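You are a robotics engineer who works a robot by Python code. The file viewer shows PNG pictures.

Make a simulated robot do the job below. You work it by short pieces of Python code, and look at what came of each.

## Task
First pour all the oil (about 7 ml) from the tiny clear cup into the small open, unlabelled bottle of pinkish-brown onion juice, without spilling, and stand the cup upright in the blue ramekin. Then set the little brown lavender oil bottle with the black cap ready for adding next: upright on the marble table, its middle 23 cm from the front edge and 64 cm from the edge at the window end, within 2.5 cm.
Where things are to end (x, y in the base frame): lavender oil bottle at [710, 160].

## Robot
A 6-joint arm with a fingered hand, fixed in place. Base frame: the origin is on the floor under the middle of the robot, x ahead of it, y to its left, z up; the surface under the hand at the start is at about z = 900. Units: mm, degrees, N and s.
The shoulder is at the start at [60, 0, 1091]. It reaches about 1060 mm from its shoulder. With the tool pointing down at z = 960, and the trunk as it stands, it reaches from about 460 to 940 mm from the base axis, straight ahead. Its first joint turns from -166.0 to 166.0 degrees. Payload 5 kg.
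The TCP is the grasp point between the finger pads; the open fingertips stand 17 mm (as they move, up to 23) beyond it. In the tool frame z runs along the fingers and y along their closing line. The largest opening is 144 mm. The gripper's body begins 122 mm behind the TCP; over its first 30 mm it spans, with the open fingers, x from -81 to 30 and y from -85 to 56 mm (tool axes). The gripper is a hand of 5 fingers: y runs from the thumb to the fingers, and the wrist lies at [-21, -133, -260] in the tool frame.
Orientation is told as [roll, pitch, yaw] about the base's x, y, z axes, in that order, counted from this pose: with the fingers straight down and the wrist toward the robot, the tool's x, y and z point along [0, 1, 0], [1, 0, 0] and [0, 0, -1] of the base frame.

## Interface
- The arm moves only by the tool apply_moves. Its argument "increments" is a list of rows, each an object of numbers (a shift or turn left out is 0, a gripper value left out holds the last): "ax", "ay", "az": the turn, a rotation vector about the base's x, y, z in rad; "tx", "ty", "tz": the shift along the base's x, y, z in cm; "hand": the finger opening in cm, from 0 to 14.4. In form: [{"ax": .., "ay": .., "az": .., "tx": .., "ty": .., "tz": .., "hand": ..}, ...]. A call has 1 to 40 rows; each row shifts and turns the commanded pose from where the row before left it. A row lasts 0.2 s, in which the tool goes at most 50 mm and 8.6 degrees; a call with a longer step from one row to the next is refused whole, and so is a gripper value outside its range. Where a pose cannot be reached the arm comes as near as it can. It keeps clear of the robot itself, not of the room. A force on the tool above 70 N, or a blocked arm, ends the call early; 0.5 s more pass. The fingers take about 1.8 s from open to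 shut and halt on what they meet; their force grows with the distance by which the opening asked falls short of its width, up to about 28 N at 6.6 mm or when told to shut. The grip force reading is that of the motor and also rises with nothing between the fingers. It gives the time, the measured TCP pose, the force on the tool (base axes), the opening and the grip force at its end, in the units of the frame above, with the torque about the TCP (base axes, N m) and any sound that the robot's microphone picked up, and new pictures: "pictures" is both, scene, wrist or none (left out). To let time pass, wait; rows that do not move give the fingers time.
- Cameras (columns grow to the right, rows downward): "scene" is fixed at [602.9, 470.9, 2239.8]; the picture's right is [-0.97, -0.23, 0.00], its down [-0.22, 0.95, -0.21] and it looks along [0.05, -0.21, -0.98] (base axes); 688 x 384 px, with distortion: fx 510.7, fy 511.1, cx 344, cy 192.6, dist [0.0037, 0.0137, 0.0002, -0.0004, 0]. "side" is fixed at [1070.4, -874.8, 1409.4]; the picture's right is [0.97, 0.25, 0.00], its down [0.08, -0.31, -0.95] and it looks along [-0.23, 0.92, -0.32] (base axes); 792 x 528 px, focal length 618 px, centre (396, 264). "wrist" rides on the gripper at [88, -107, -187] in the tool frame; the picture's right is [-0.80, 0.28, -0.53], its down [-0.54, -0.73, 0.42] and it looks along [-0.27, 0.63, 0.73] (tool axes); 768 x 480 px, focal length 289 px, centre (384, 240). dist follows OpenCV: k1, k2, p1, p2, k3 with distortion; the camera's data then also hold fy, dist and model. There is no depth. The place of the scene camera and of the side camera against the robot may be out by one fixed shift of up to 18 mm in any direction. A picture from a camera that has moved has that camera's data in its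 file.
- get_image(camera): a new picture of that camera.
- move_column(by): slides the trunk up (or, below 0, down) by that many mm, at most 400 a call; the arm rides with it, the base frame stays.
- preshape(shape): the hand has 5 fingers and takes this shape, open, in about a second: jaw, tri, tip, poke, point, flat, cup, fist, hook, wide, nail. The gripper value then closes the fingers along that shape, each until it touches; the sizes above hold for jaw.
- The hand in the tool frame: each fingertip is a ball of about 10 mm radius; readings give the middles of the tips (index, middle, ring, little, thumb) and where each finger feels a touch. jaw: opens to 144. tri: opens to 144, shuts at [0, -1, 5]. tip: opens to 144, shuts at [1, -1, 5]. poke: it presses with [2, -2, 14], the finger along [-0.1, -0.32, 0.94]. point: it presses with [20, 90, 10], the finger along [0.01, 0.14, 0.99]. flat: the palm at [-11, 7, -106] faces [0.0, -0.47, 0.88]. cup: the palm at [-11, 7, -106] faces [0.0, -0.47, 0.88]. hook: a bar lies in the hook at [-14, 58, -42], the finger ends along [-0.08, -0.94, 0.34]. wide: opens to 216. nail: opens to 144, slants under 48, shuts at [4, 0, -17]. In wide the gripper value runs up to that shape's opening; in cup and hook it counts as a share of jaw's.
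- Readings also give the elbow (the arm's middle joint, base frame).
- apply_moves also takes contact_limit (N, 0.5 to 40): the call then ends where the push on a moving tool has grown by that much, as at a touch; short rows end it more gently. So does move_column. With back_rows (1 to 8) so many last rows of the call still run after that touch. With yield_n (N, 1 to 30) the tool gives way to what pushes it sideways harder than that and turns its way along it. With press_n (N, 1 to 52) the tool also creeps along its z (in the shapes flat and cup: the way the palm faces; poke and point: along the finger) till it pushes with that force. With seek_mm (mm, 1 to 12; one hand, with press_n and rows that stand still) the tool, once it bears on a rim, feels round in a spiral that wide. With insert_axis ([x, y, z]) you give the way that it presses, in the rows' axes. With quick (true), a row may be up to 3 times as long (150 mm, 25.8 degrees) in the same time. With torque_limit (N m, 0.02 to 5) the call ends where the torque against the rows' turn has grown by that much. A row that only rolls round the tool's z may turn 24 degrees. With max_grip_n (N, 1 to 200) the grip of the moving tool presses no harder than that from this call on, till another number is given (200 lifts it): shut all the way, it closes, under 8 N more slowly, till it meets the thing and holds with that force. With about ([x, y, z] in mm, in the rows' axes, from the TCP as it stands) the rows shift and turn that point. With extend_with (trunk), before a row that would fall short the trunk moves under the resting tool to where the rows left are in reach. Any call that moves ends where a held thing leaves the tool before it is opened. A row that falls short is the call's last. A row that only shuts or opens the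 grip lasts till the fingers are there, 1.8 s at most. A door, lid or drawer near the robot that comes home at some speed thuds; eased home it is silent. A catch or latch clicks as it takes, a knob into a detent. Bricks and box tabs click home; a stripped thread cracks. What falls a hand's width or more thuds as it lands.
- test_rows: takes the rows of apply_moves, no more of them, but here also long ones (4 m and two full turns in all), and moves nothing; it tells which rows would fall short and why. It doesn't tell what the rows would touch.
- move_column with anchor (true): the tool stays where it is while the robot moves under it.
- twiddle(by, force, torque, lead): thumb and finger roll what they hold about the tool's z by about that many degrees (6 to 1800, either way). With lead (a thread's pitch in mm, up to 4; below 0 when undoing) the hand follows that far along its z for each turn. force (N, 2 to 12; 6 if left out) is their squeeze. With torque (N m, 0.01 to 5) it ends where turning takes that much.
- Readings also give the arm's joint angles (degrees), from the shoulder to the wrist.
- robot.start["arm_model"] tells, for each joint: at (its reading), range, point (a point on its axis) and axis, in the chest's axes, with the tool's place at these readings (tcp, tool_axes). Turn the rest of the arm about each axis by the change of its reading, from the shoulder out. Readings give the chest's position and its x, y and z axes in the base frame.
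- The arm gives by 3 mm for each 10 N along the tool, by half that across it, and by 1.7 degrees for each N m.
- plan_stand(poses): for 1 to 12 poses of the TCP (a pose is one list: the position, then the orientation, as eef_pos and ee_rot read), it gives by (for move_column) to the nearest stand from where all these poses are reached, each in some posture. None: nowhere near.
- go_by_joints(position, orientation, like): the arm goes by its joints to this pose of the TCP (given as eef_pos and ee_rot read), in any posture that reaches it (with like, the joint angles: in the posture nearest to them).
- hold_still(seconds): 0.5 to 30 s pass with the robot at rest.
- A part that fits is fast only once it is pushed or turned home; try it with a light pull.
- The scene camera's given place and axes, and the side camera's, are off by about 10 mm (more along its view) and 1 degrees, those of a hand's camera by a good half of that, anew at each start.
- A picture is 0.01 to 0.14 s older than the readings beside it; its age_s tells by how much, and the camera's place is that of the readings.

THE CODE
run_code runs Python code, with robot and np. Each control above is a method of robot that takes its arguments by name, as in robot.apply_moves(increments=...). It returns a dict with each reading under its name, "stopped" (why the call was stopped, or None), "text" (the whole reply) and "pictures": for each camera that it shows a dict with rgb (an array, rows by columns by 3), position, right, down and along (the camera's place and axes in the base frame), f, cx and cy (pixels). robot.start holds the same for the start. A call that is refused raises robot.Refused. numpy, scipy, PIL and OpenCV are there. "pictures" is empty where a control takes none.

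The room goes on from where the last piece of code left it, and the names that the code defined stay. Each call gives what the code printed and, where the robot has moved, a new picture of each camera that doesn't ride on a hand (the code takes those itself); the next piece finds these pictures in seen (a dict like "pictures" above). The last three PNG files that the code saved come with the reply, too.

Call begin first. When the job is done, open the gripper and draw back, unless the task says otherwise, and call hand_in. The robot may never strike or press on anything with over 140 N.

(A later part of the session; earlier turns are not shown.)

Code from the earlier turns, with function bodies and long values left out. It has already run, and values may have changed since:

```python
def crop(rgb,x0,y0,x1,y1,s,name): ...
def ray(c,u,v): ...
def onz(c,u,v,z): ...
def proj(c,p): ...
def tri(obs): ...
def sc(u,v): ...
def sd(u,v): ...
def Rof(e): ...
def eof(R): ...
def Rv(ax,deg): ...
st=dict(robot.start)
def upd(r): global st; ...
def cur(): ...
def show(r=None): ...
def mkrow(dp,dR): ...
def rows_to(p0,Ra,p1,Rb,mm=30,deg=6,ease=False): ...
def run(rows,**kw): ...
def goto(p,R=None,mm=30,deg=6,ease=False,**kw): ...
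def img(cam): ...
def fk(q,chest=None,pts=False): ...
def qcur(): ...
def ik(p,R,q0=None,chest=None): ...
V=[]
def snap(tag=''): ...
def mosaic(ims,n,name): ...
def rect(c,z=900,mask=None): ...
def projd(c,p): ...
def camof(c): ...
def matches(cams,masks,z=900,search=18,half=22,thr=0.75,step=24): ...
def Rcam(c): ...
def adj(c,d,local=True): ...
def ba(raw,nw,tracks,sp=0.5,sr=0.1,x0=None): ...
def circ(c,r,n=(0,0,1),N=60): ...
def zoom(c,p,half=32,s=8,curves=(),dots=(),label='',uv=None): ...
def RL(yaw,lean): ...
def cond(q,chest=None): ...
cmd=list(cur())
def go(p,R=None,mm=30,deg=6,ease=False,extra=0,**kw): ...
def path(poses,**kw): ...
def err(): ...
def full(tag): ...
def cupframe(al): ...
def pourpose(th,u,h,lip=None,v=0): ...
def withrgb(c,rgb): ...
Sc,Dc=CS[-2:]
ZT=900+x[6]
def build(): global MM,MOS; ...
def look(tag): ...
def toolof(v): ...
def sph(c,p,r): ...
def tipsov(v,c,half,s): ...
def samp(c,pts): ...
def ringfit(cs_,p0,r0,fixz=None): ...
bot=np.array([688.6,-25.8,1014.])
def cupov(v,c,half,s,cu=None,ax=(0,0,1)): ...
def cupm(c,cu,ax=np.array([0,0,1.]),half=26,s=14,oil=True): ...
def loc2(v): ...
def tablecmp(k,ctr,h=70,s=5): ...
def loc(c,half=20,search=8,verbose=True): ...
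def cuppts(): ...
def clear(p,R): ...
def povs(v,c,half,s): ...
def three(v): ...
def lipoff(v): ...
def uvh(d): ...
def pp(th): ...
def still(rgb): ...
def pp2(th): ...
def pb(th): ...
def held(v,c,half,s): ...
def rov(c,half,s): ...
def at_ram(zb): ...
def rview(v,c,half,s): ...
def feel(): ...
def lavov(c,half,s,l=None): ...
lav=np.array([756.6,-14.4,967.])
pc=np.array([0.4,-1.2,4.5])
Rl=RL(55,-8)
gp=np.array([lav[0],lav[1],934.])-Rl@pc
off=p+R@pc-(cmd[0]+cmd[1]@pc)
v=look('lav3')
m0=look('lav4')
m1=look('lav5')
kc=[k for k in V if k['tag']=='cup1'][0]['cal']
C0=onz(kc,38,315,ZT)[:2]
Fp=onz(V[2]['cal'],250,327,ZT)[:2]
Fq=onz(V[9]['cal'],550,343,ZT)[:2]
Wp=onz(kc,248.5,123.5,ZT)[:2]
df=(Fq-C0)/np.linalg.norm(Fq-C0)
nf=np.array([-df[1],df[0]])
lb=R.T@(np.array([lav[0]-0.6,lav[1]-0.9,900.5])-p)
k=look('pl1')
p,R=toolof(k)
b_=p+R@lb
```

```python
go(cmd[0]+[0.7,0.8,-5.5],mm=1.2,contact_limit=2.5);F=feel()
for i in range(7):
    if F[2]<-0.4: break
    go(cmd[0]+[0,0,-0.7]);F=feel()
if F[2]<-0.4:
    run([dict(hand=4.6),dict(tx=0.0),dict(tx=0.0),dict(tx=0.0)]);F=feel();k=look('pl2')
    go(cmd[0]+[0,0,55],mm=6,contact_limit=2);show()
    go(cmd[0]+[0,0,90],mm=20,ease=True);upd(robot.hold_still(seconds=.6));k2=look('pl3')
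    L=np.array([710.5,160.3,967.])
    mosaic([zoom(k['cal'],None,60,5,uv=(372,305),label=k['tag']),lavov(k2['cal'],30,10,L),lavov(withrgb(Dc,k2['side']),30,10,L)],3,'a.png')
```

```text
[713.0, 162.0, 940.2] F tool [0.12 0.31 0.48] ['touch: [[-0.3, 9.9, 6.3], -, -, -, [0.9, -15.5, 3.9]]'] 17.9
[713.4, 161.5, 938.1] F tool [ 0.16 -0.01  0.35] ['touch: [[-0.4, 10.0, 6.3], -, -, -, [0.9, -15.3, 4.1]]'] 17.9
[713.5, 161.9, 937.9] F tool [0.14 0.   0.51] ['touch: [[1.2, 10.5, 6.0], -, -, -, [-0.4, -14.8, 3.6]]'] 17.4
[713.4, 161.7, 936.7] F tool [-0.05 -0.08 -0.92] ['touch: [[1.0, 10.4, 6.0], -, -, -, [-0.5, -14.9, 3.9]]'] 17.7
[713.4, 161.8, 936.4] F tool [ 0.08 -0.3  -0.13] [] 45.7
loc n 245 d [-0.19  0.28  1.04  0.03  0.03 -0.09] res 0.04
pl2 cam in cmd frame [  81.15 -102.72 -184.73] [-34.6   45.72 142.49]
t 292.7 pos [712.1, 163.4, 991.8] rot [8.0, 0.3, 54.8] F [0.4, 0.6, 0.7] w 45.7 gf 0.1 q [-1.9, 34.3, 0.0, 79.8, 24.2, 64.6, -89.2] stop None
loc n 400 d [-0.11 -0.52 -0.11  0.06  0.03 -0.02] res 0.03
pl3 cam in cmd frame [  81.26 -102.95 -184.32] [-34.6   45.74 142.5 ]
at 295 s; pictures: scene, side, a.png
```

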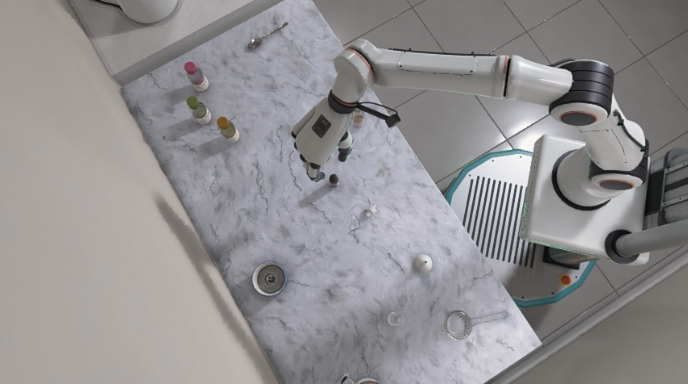

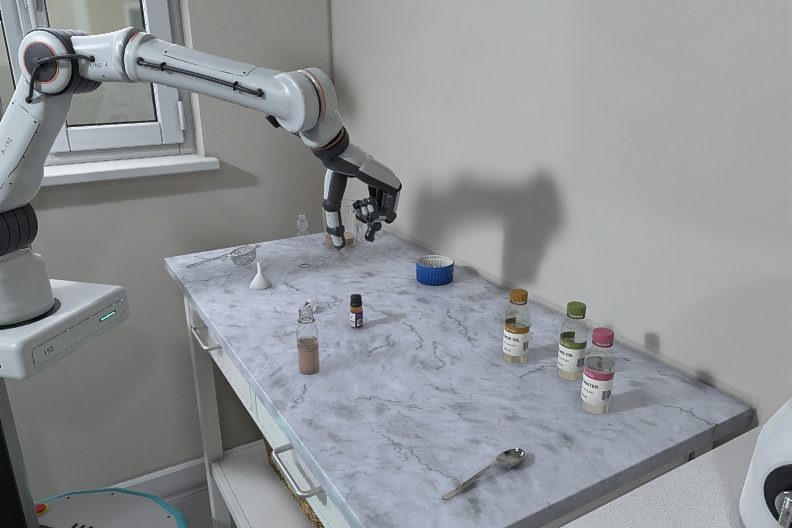

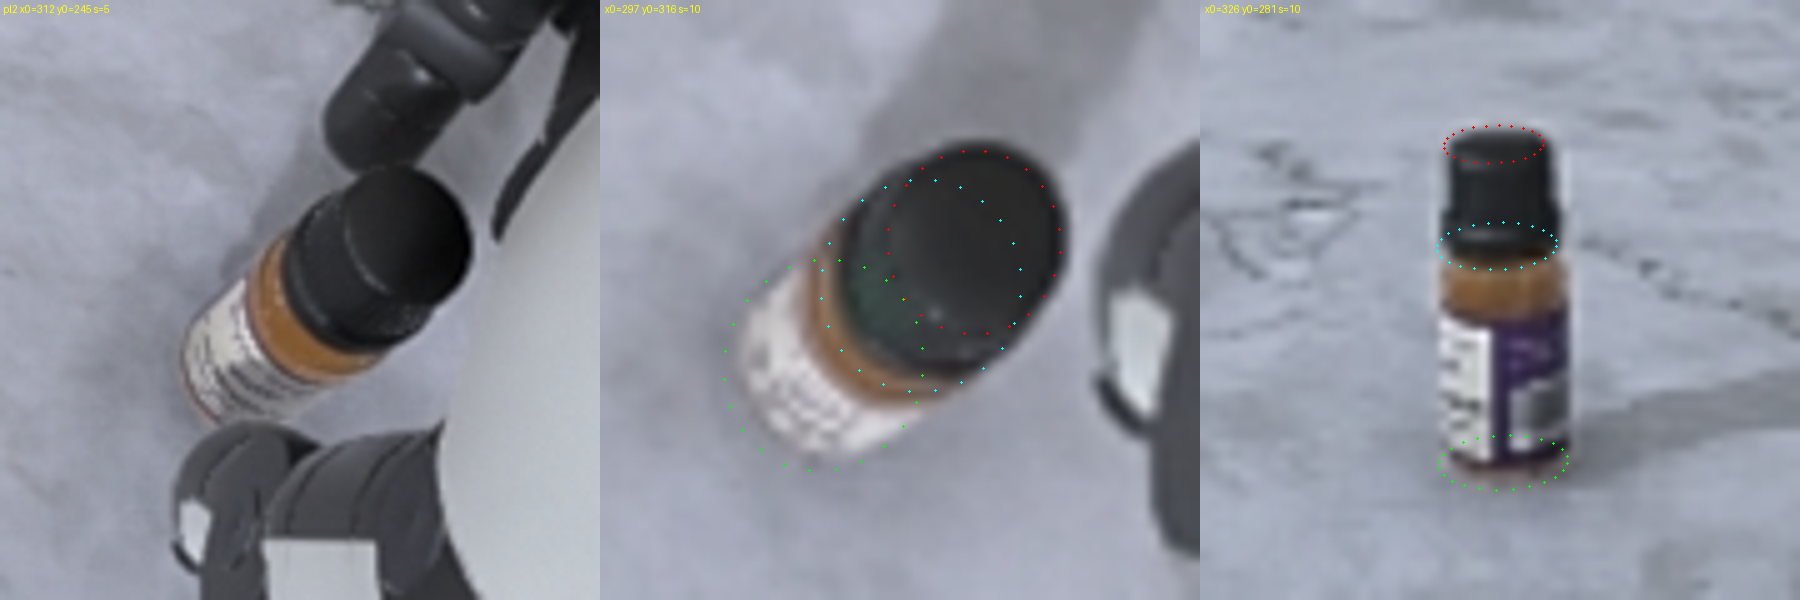

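```python
go([680,-50,1110],RL(10,10),mm=25,deg=7,ease=True);go([680,-50,1075]);upd(robot.hold_still(seconds=.6));f1=look('fin1')
go([600,0,1120],Rof([0,15,0]),mm=25,deg=7);go([560,-20,1100]);upd(robot.hold_still(seconds=.6));f2=look('fin2')
go([613,37,1288],Rof([0,0,0]),mm=30,deg=6,ease=True)
upd(robot.preshape(shape='jaw'));run([dict(hand=14.4)]);upd(robot.hold_still(seconds=2));show();f3=full('fin3')
b1=[k for k in V if k['tag']=='bot1'][0]
mosaic([b1['rgb'],f1['rgb'],V[2]['rgb'],f2['rgb']],2,'a.png')
sdm=np.mean([img('side')['rgb'] for _ in range(5)],0).astype(np.uint8)
def lev(c): return zoom(c,[bot[0],bot[1],955],45,10,[circ([bot[0],bot[1],z],16.7,N=30) for z in (952,960)])
mosaic([lev(withrgb(Dc,b1['side'])),lev(withrgb(Dc,sdm))],2,'b.png')
mosaic([zoom(k['cal'],[bot[0],bot[1],930],75,6) for k in (b1,f1)],2,'c.png')
```

```text
loc n 368 d [-0.26 -0.83  1.29  0.    0.01 -0.06] res 0.04
fin1 cam in cmd frame [  81.84 -103.15 -184.13] [-34.54  45.49 142.26]
loc n 452 d [ 0.25 -1.62 -0.41  0.07 -0.02 -0.05] res 0.03
fin2 cam in cmd frame [  83.01 -102.24 -184.64] [-34.84  45.59 142.51]
t 308.7 pos [611.8, 36.7, 1285.5] rot [0.2, 0.5, -0.3] F [0.8, -0.8, -0.3] w 135.5 gf 0.0 q [-2.0, -3.8, 0.0, 87.7, -20.7, 69.9, -16.6] stop None
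at 310 s; pictures: scene, side, a.png, b.png, c.png
```

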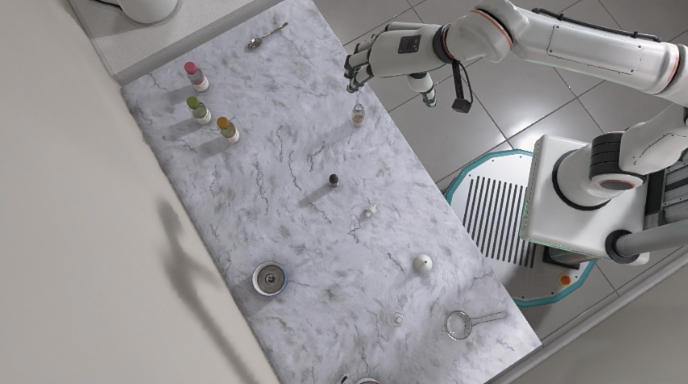

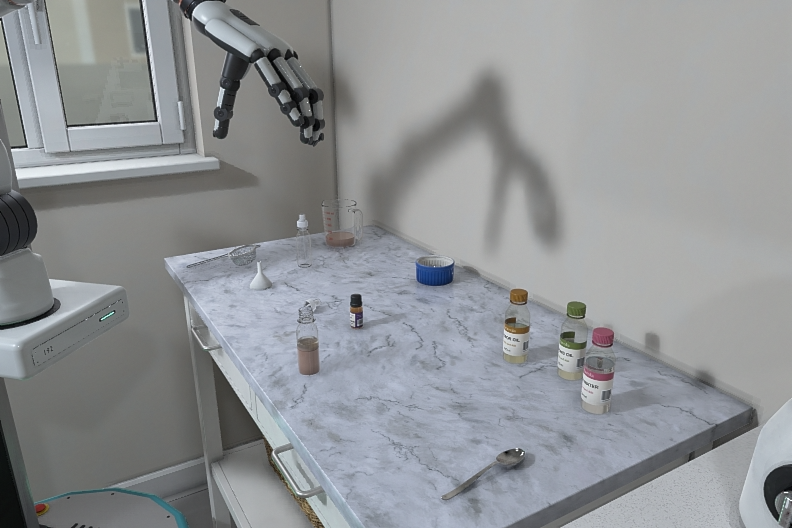

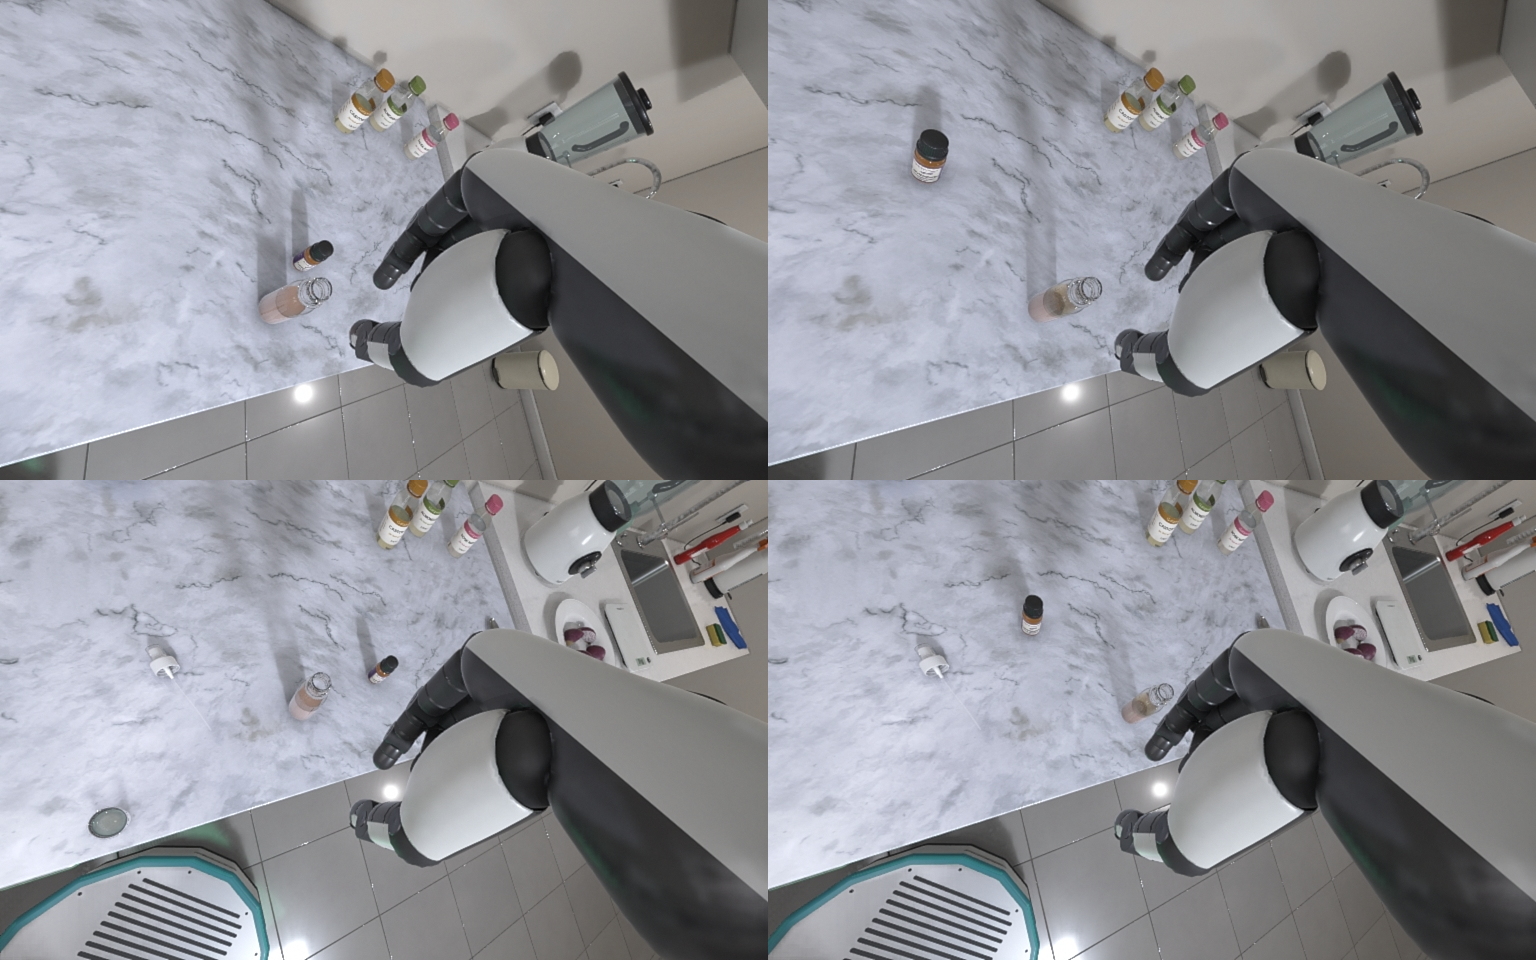

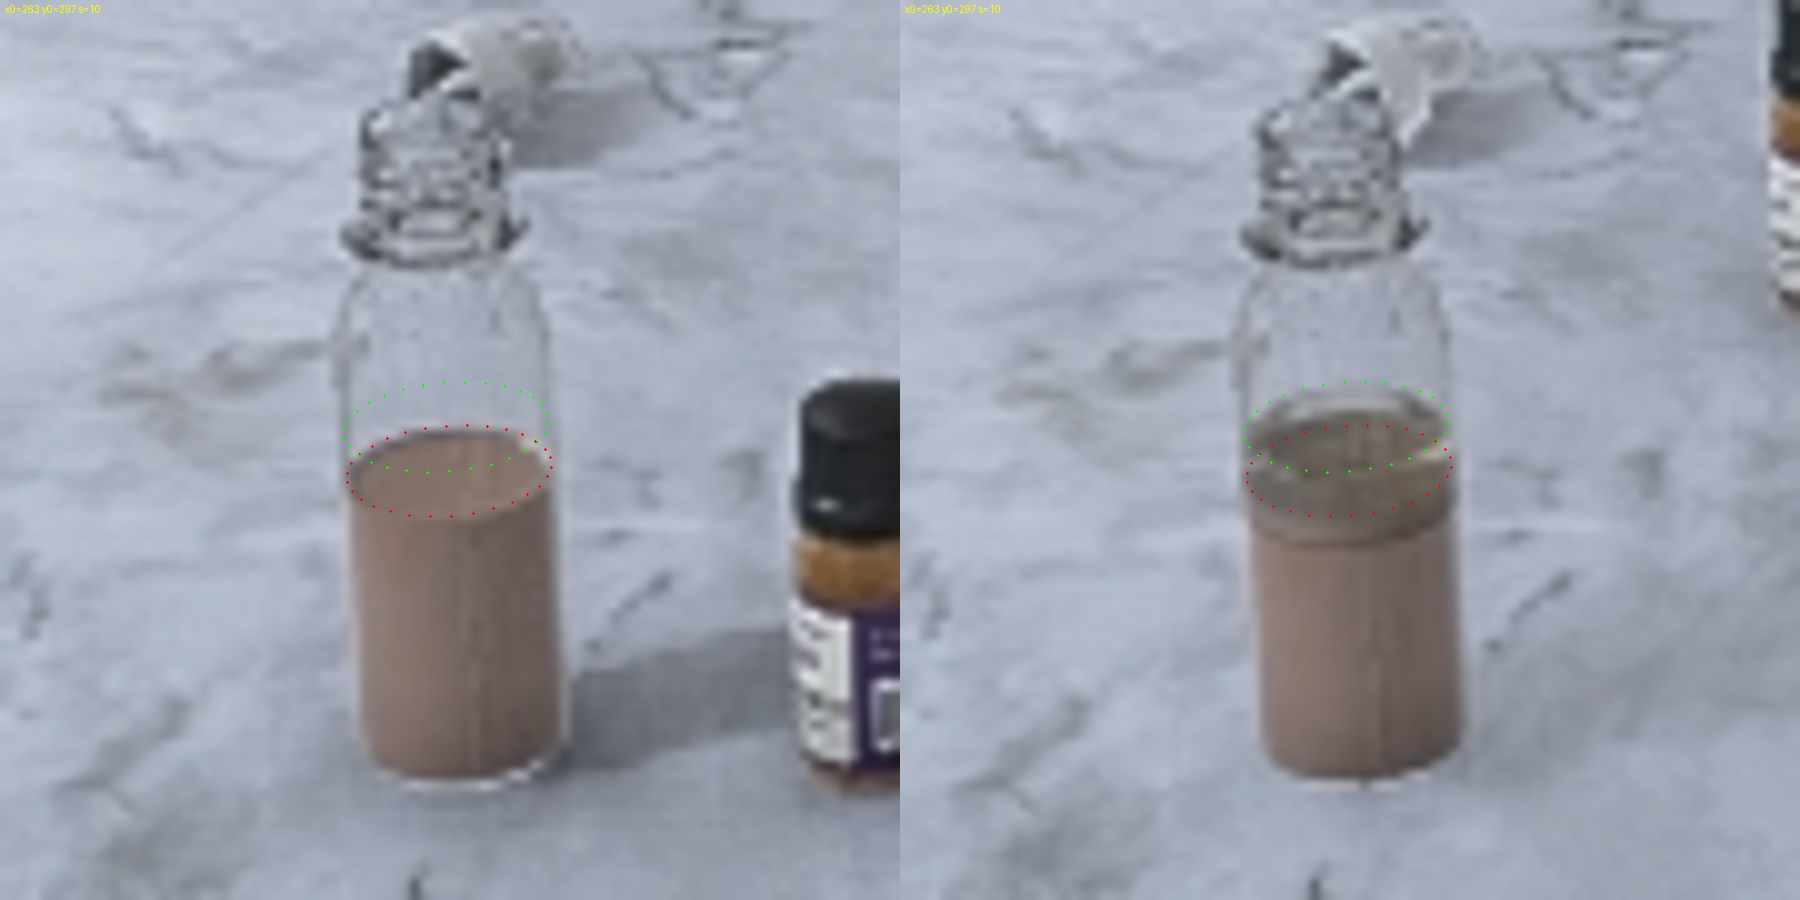

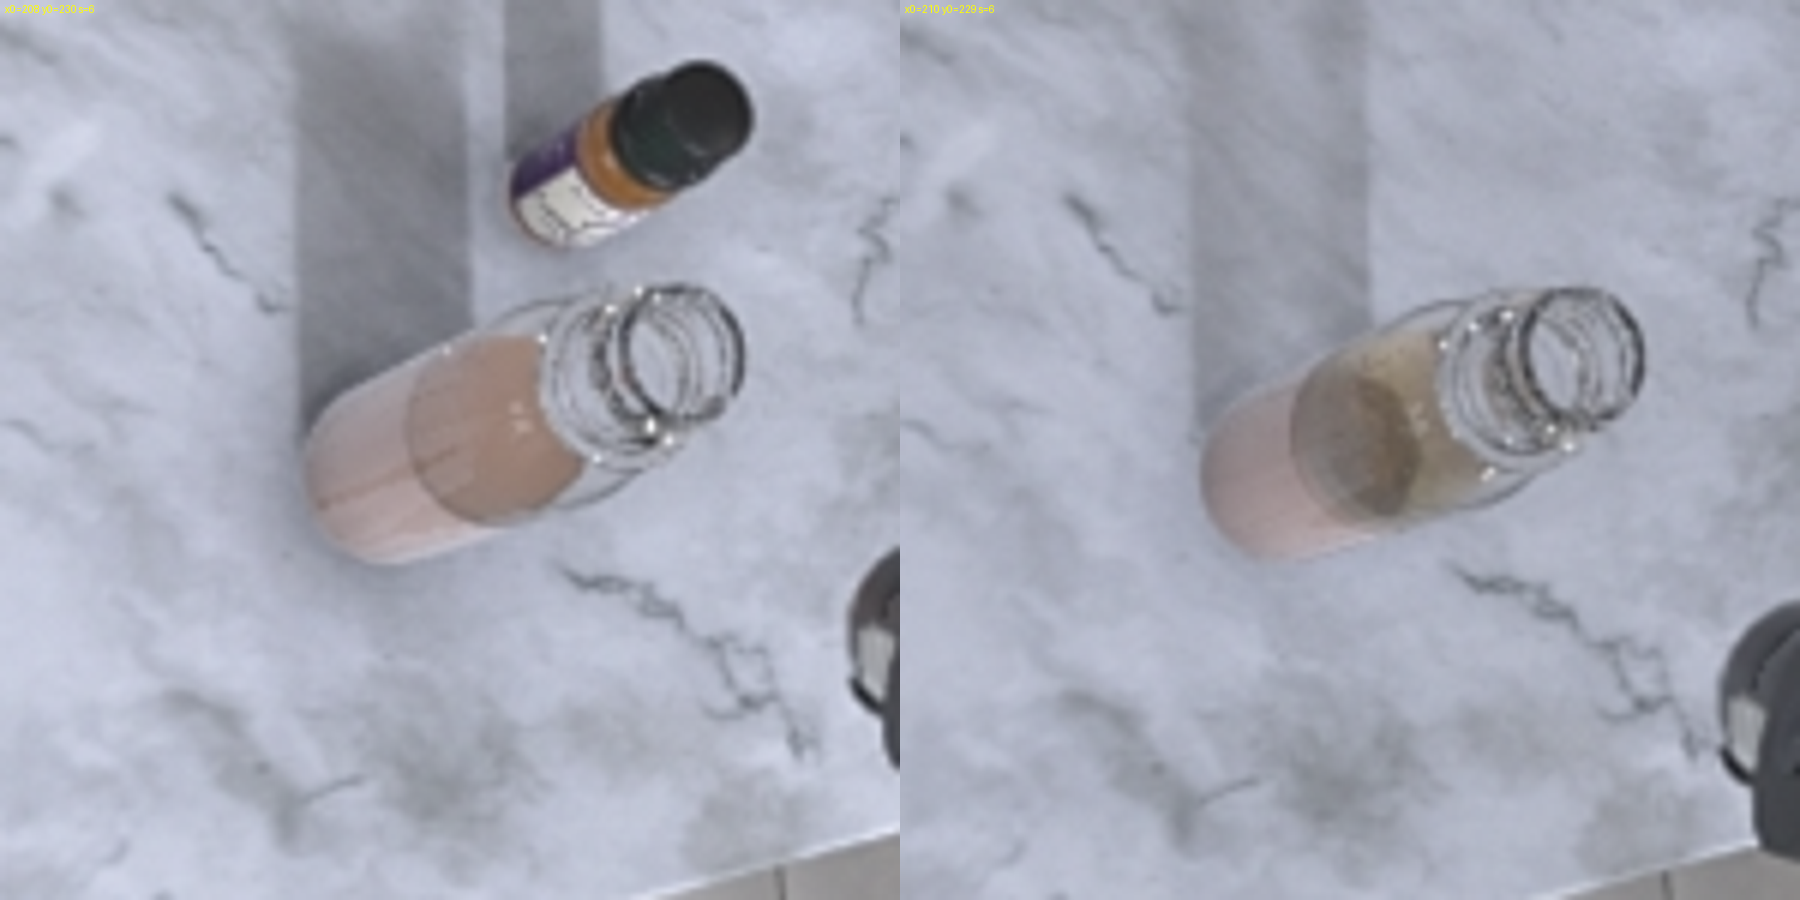

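Request:
hand_in()

```text
Handed in.
```

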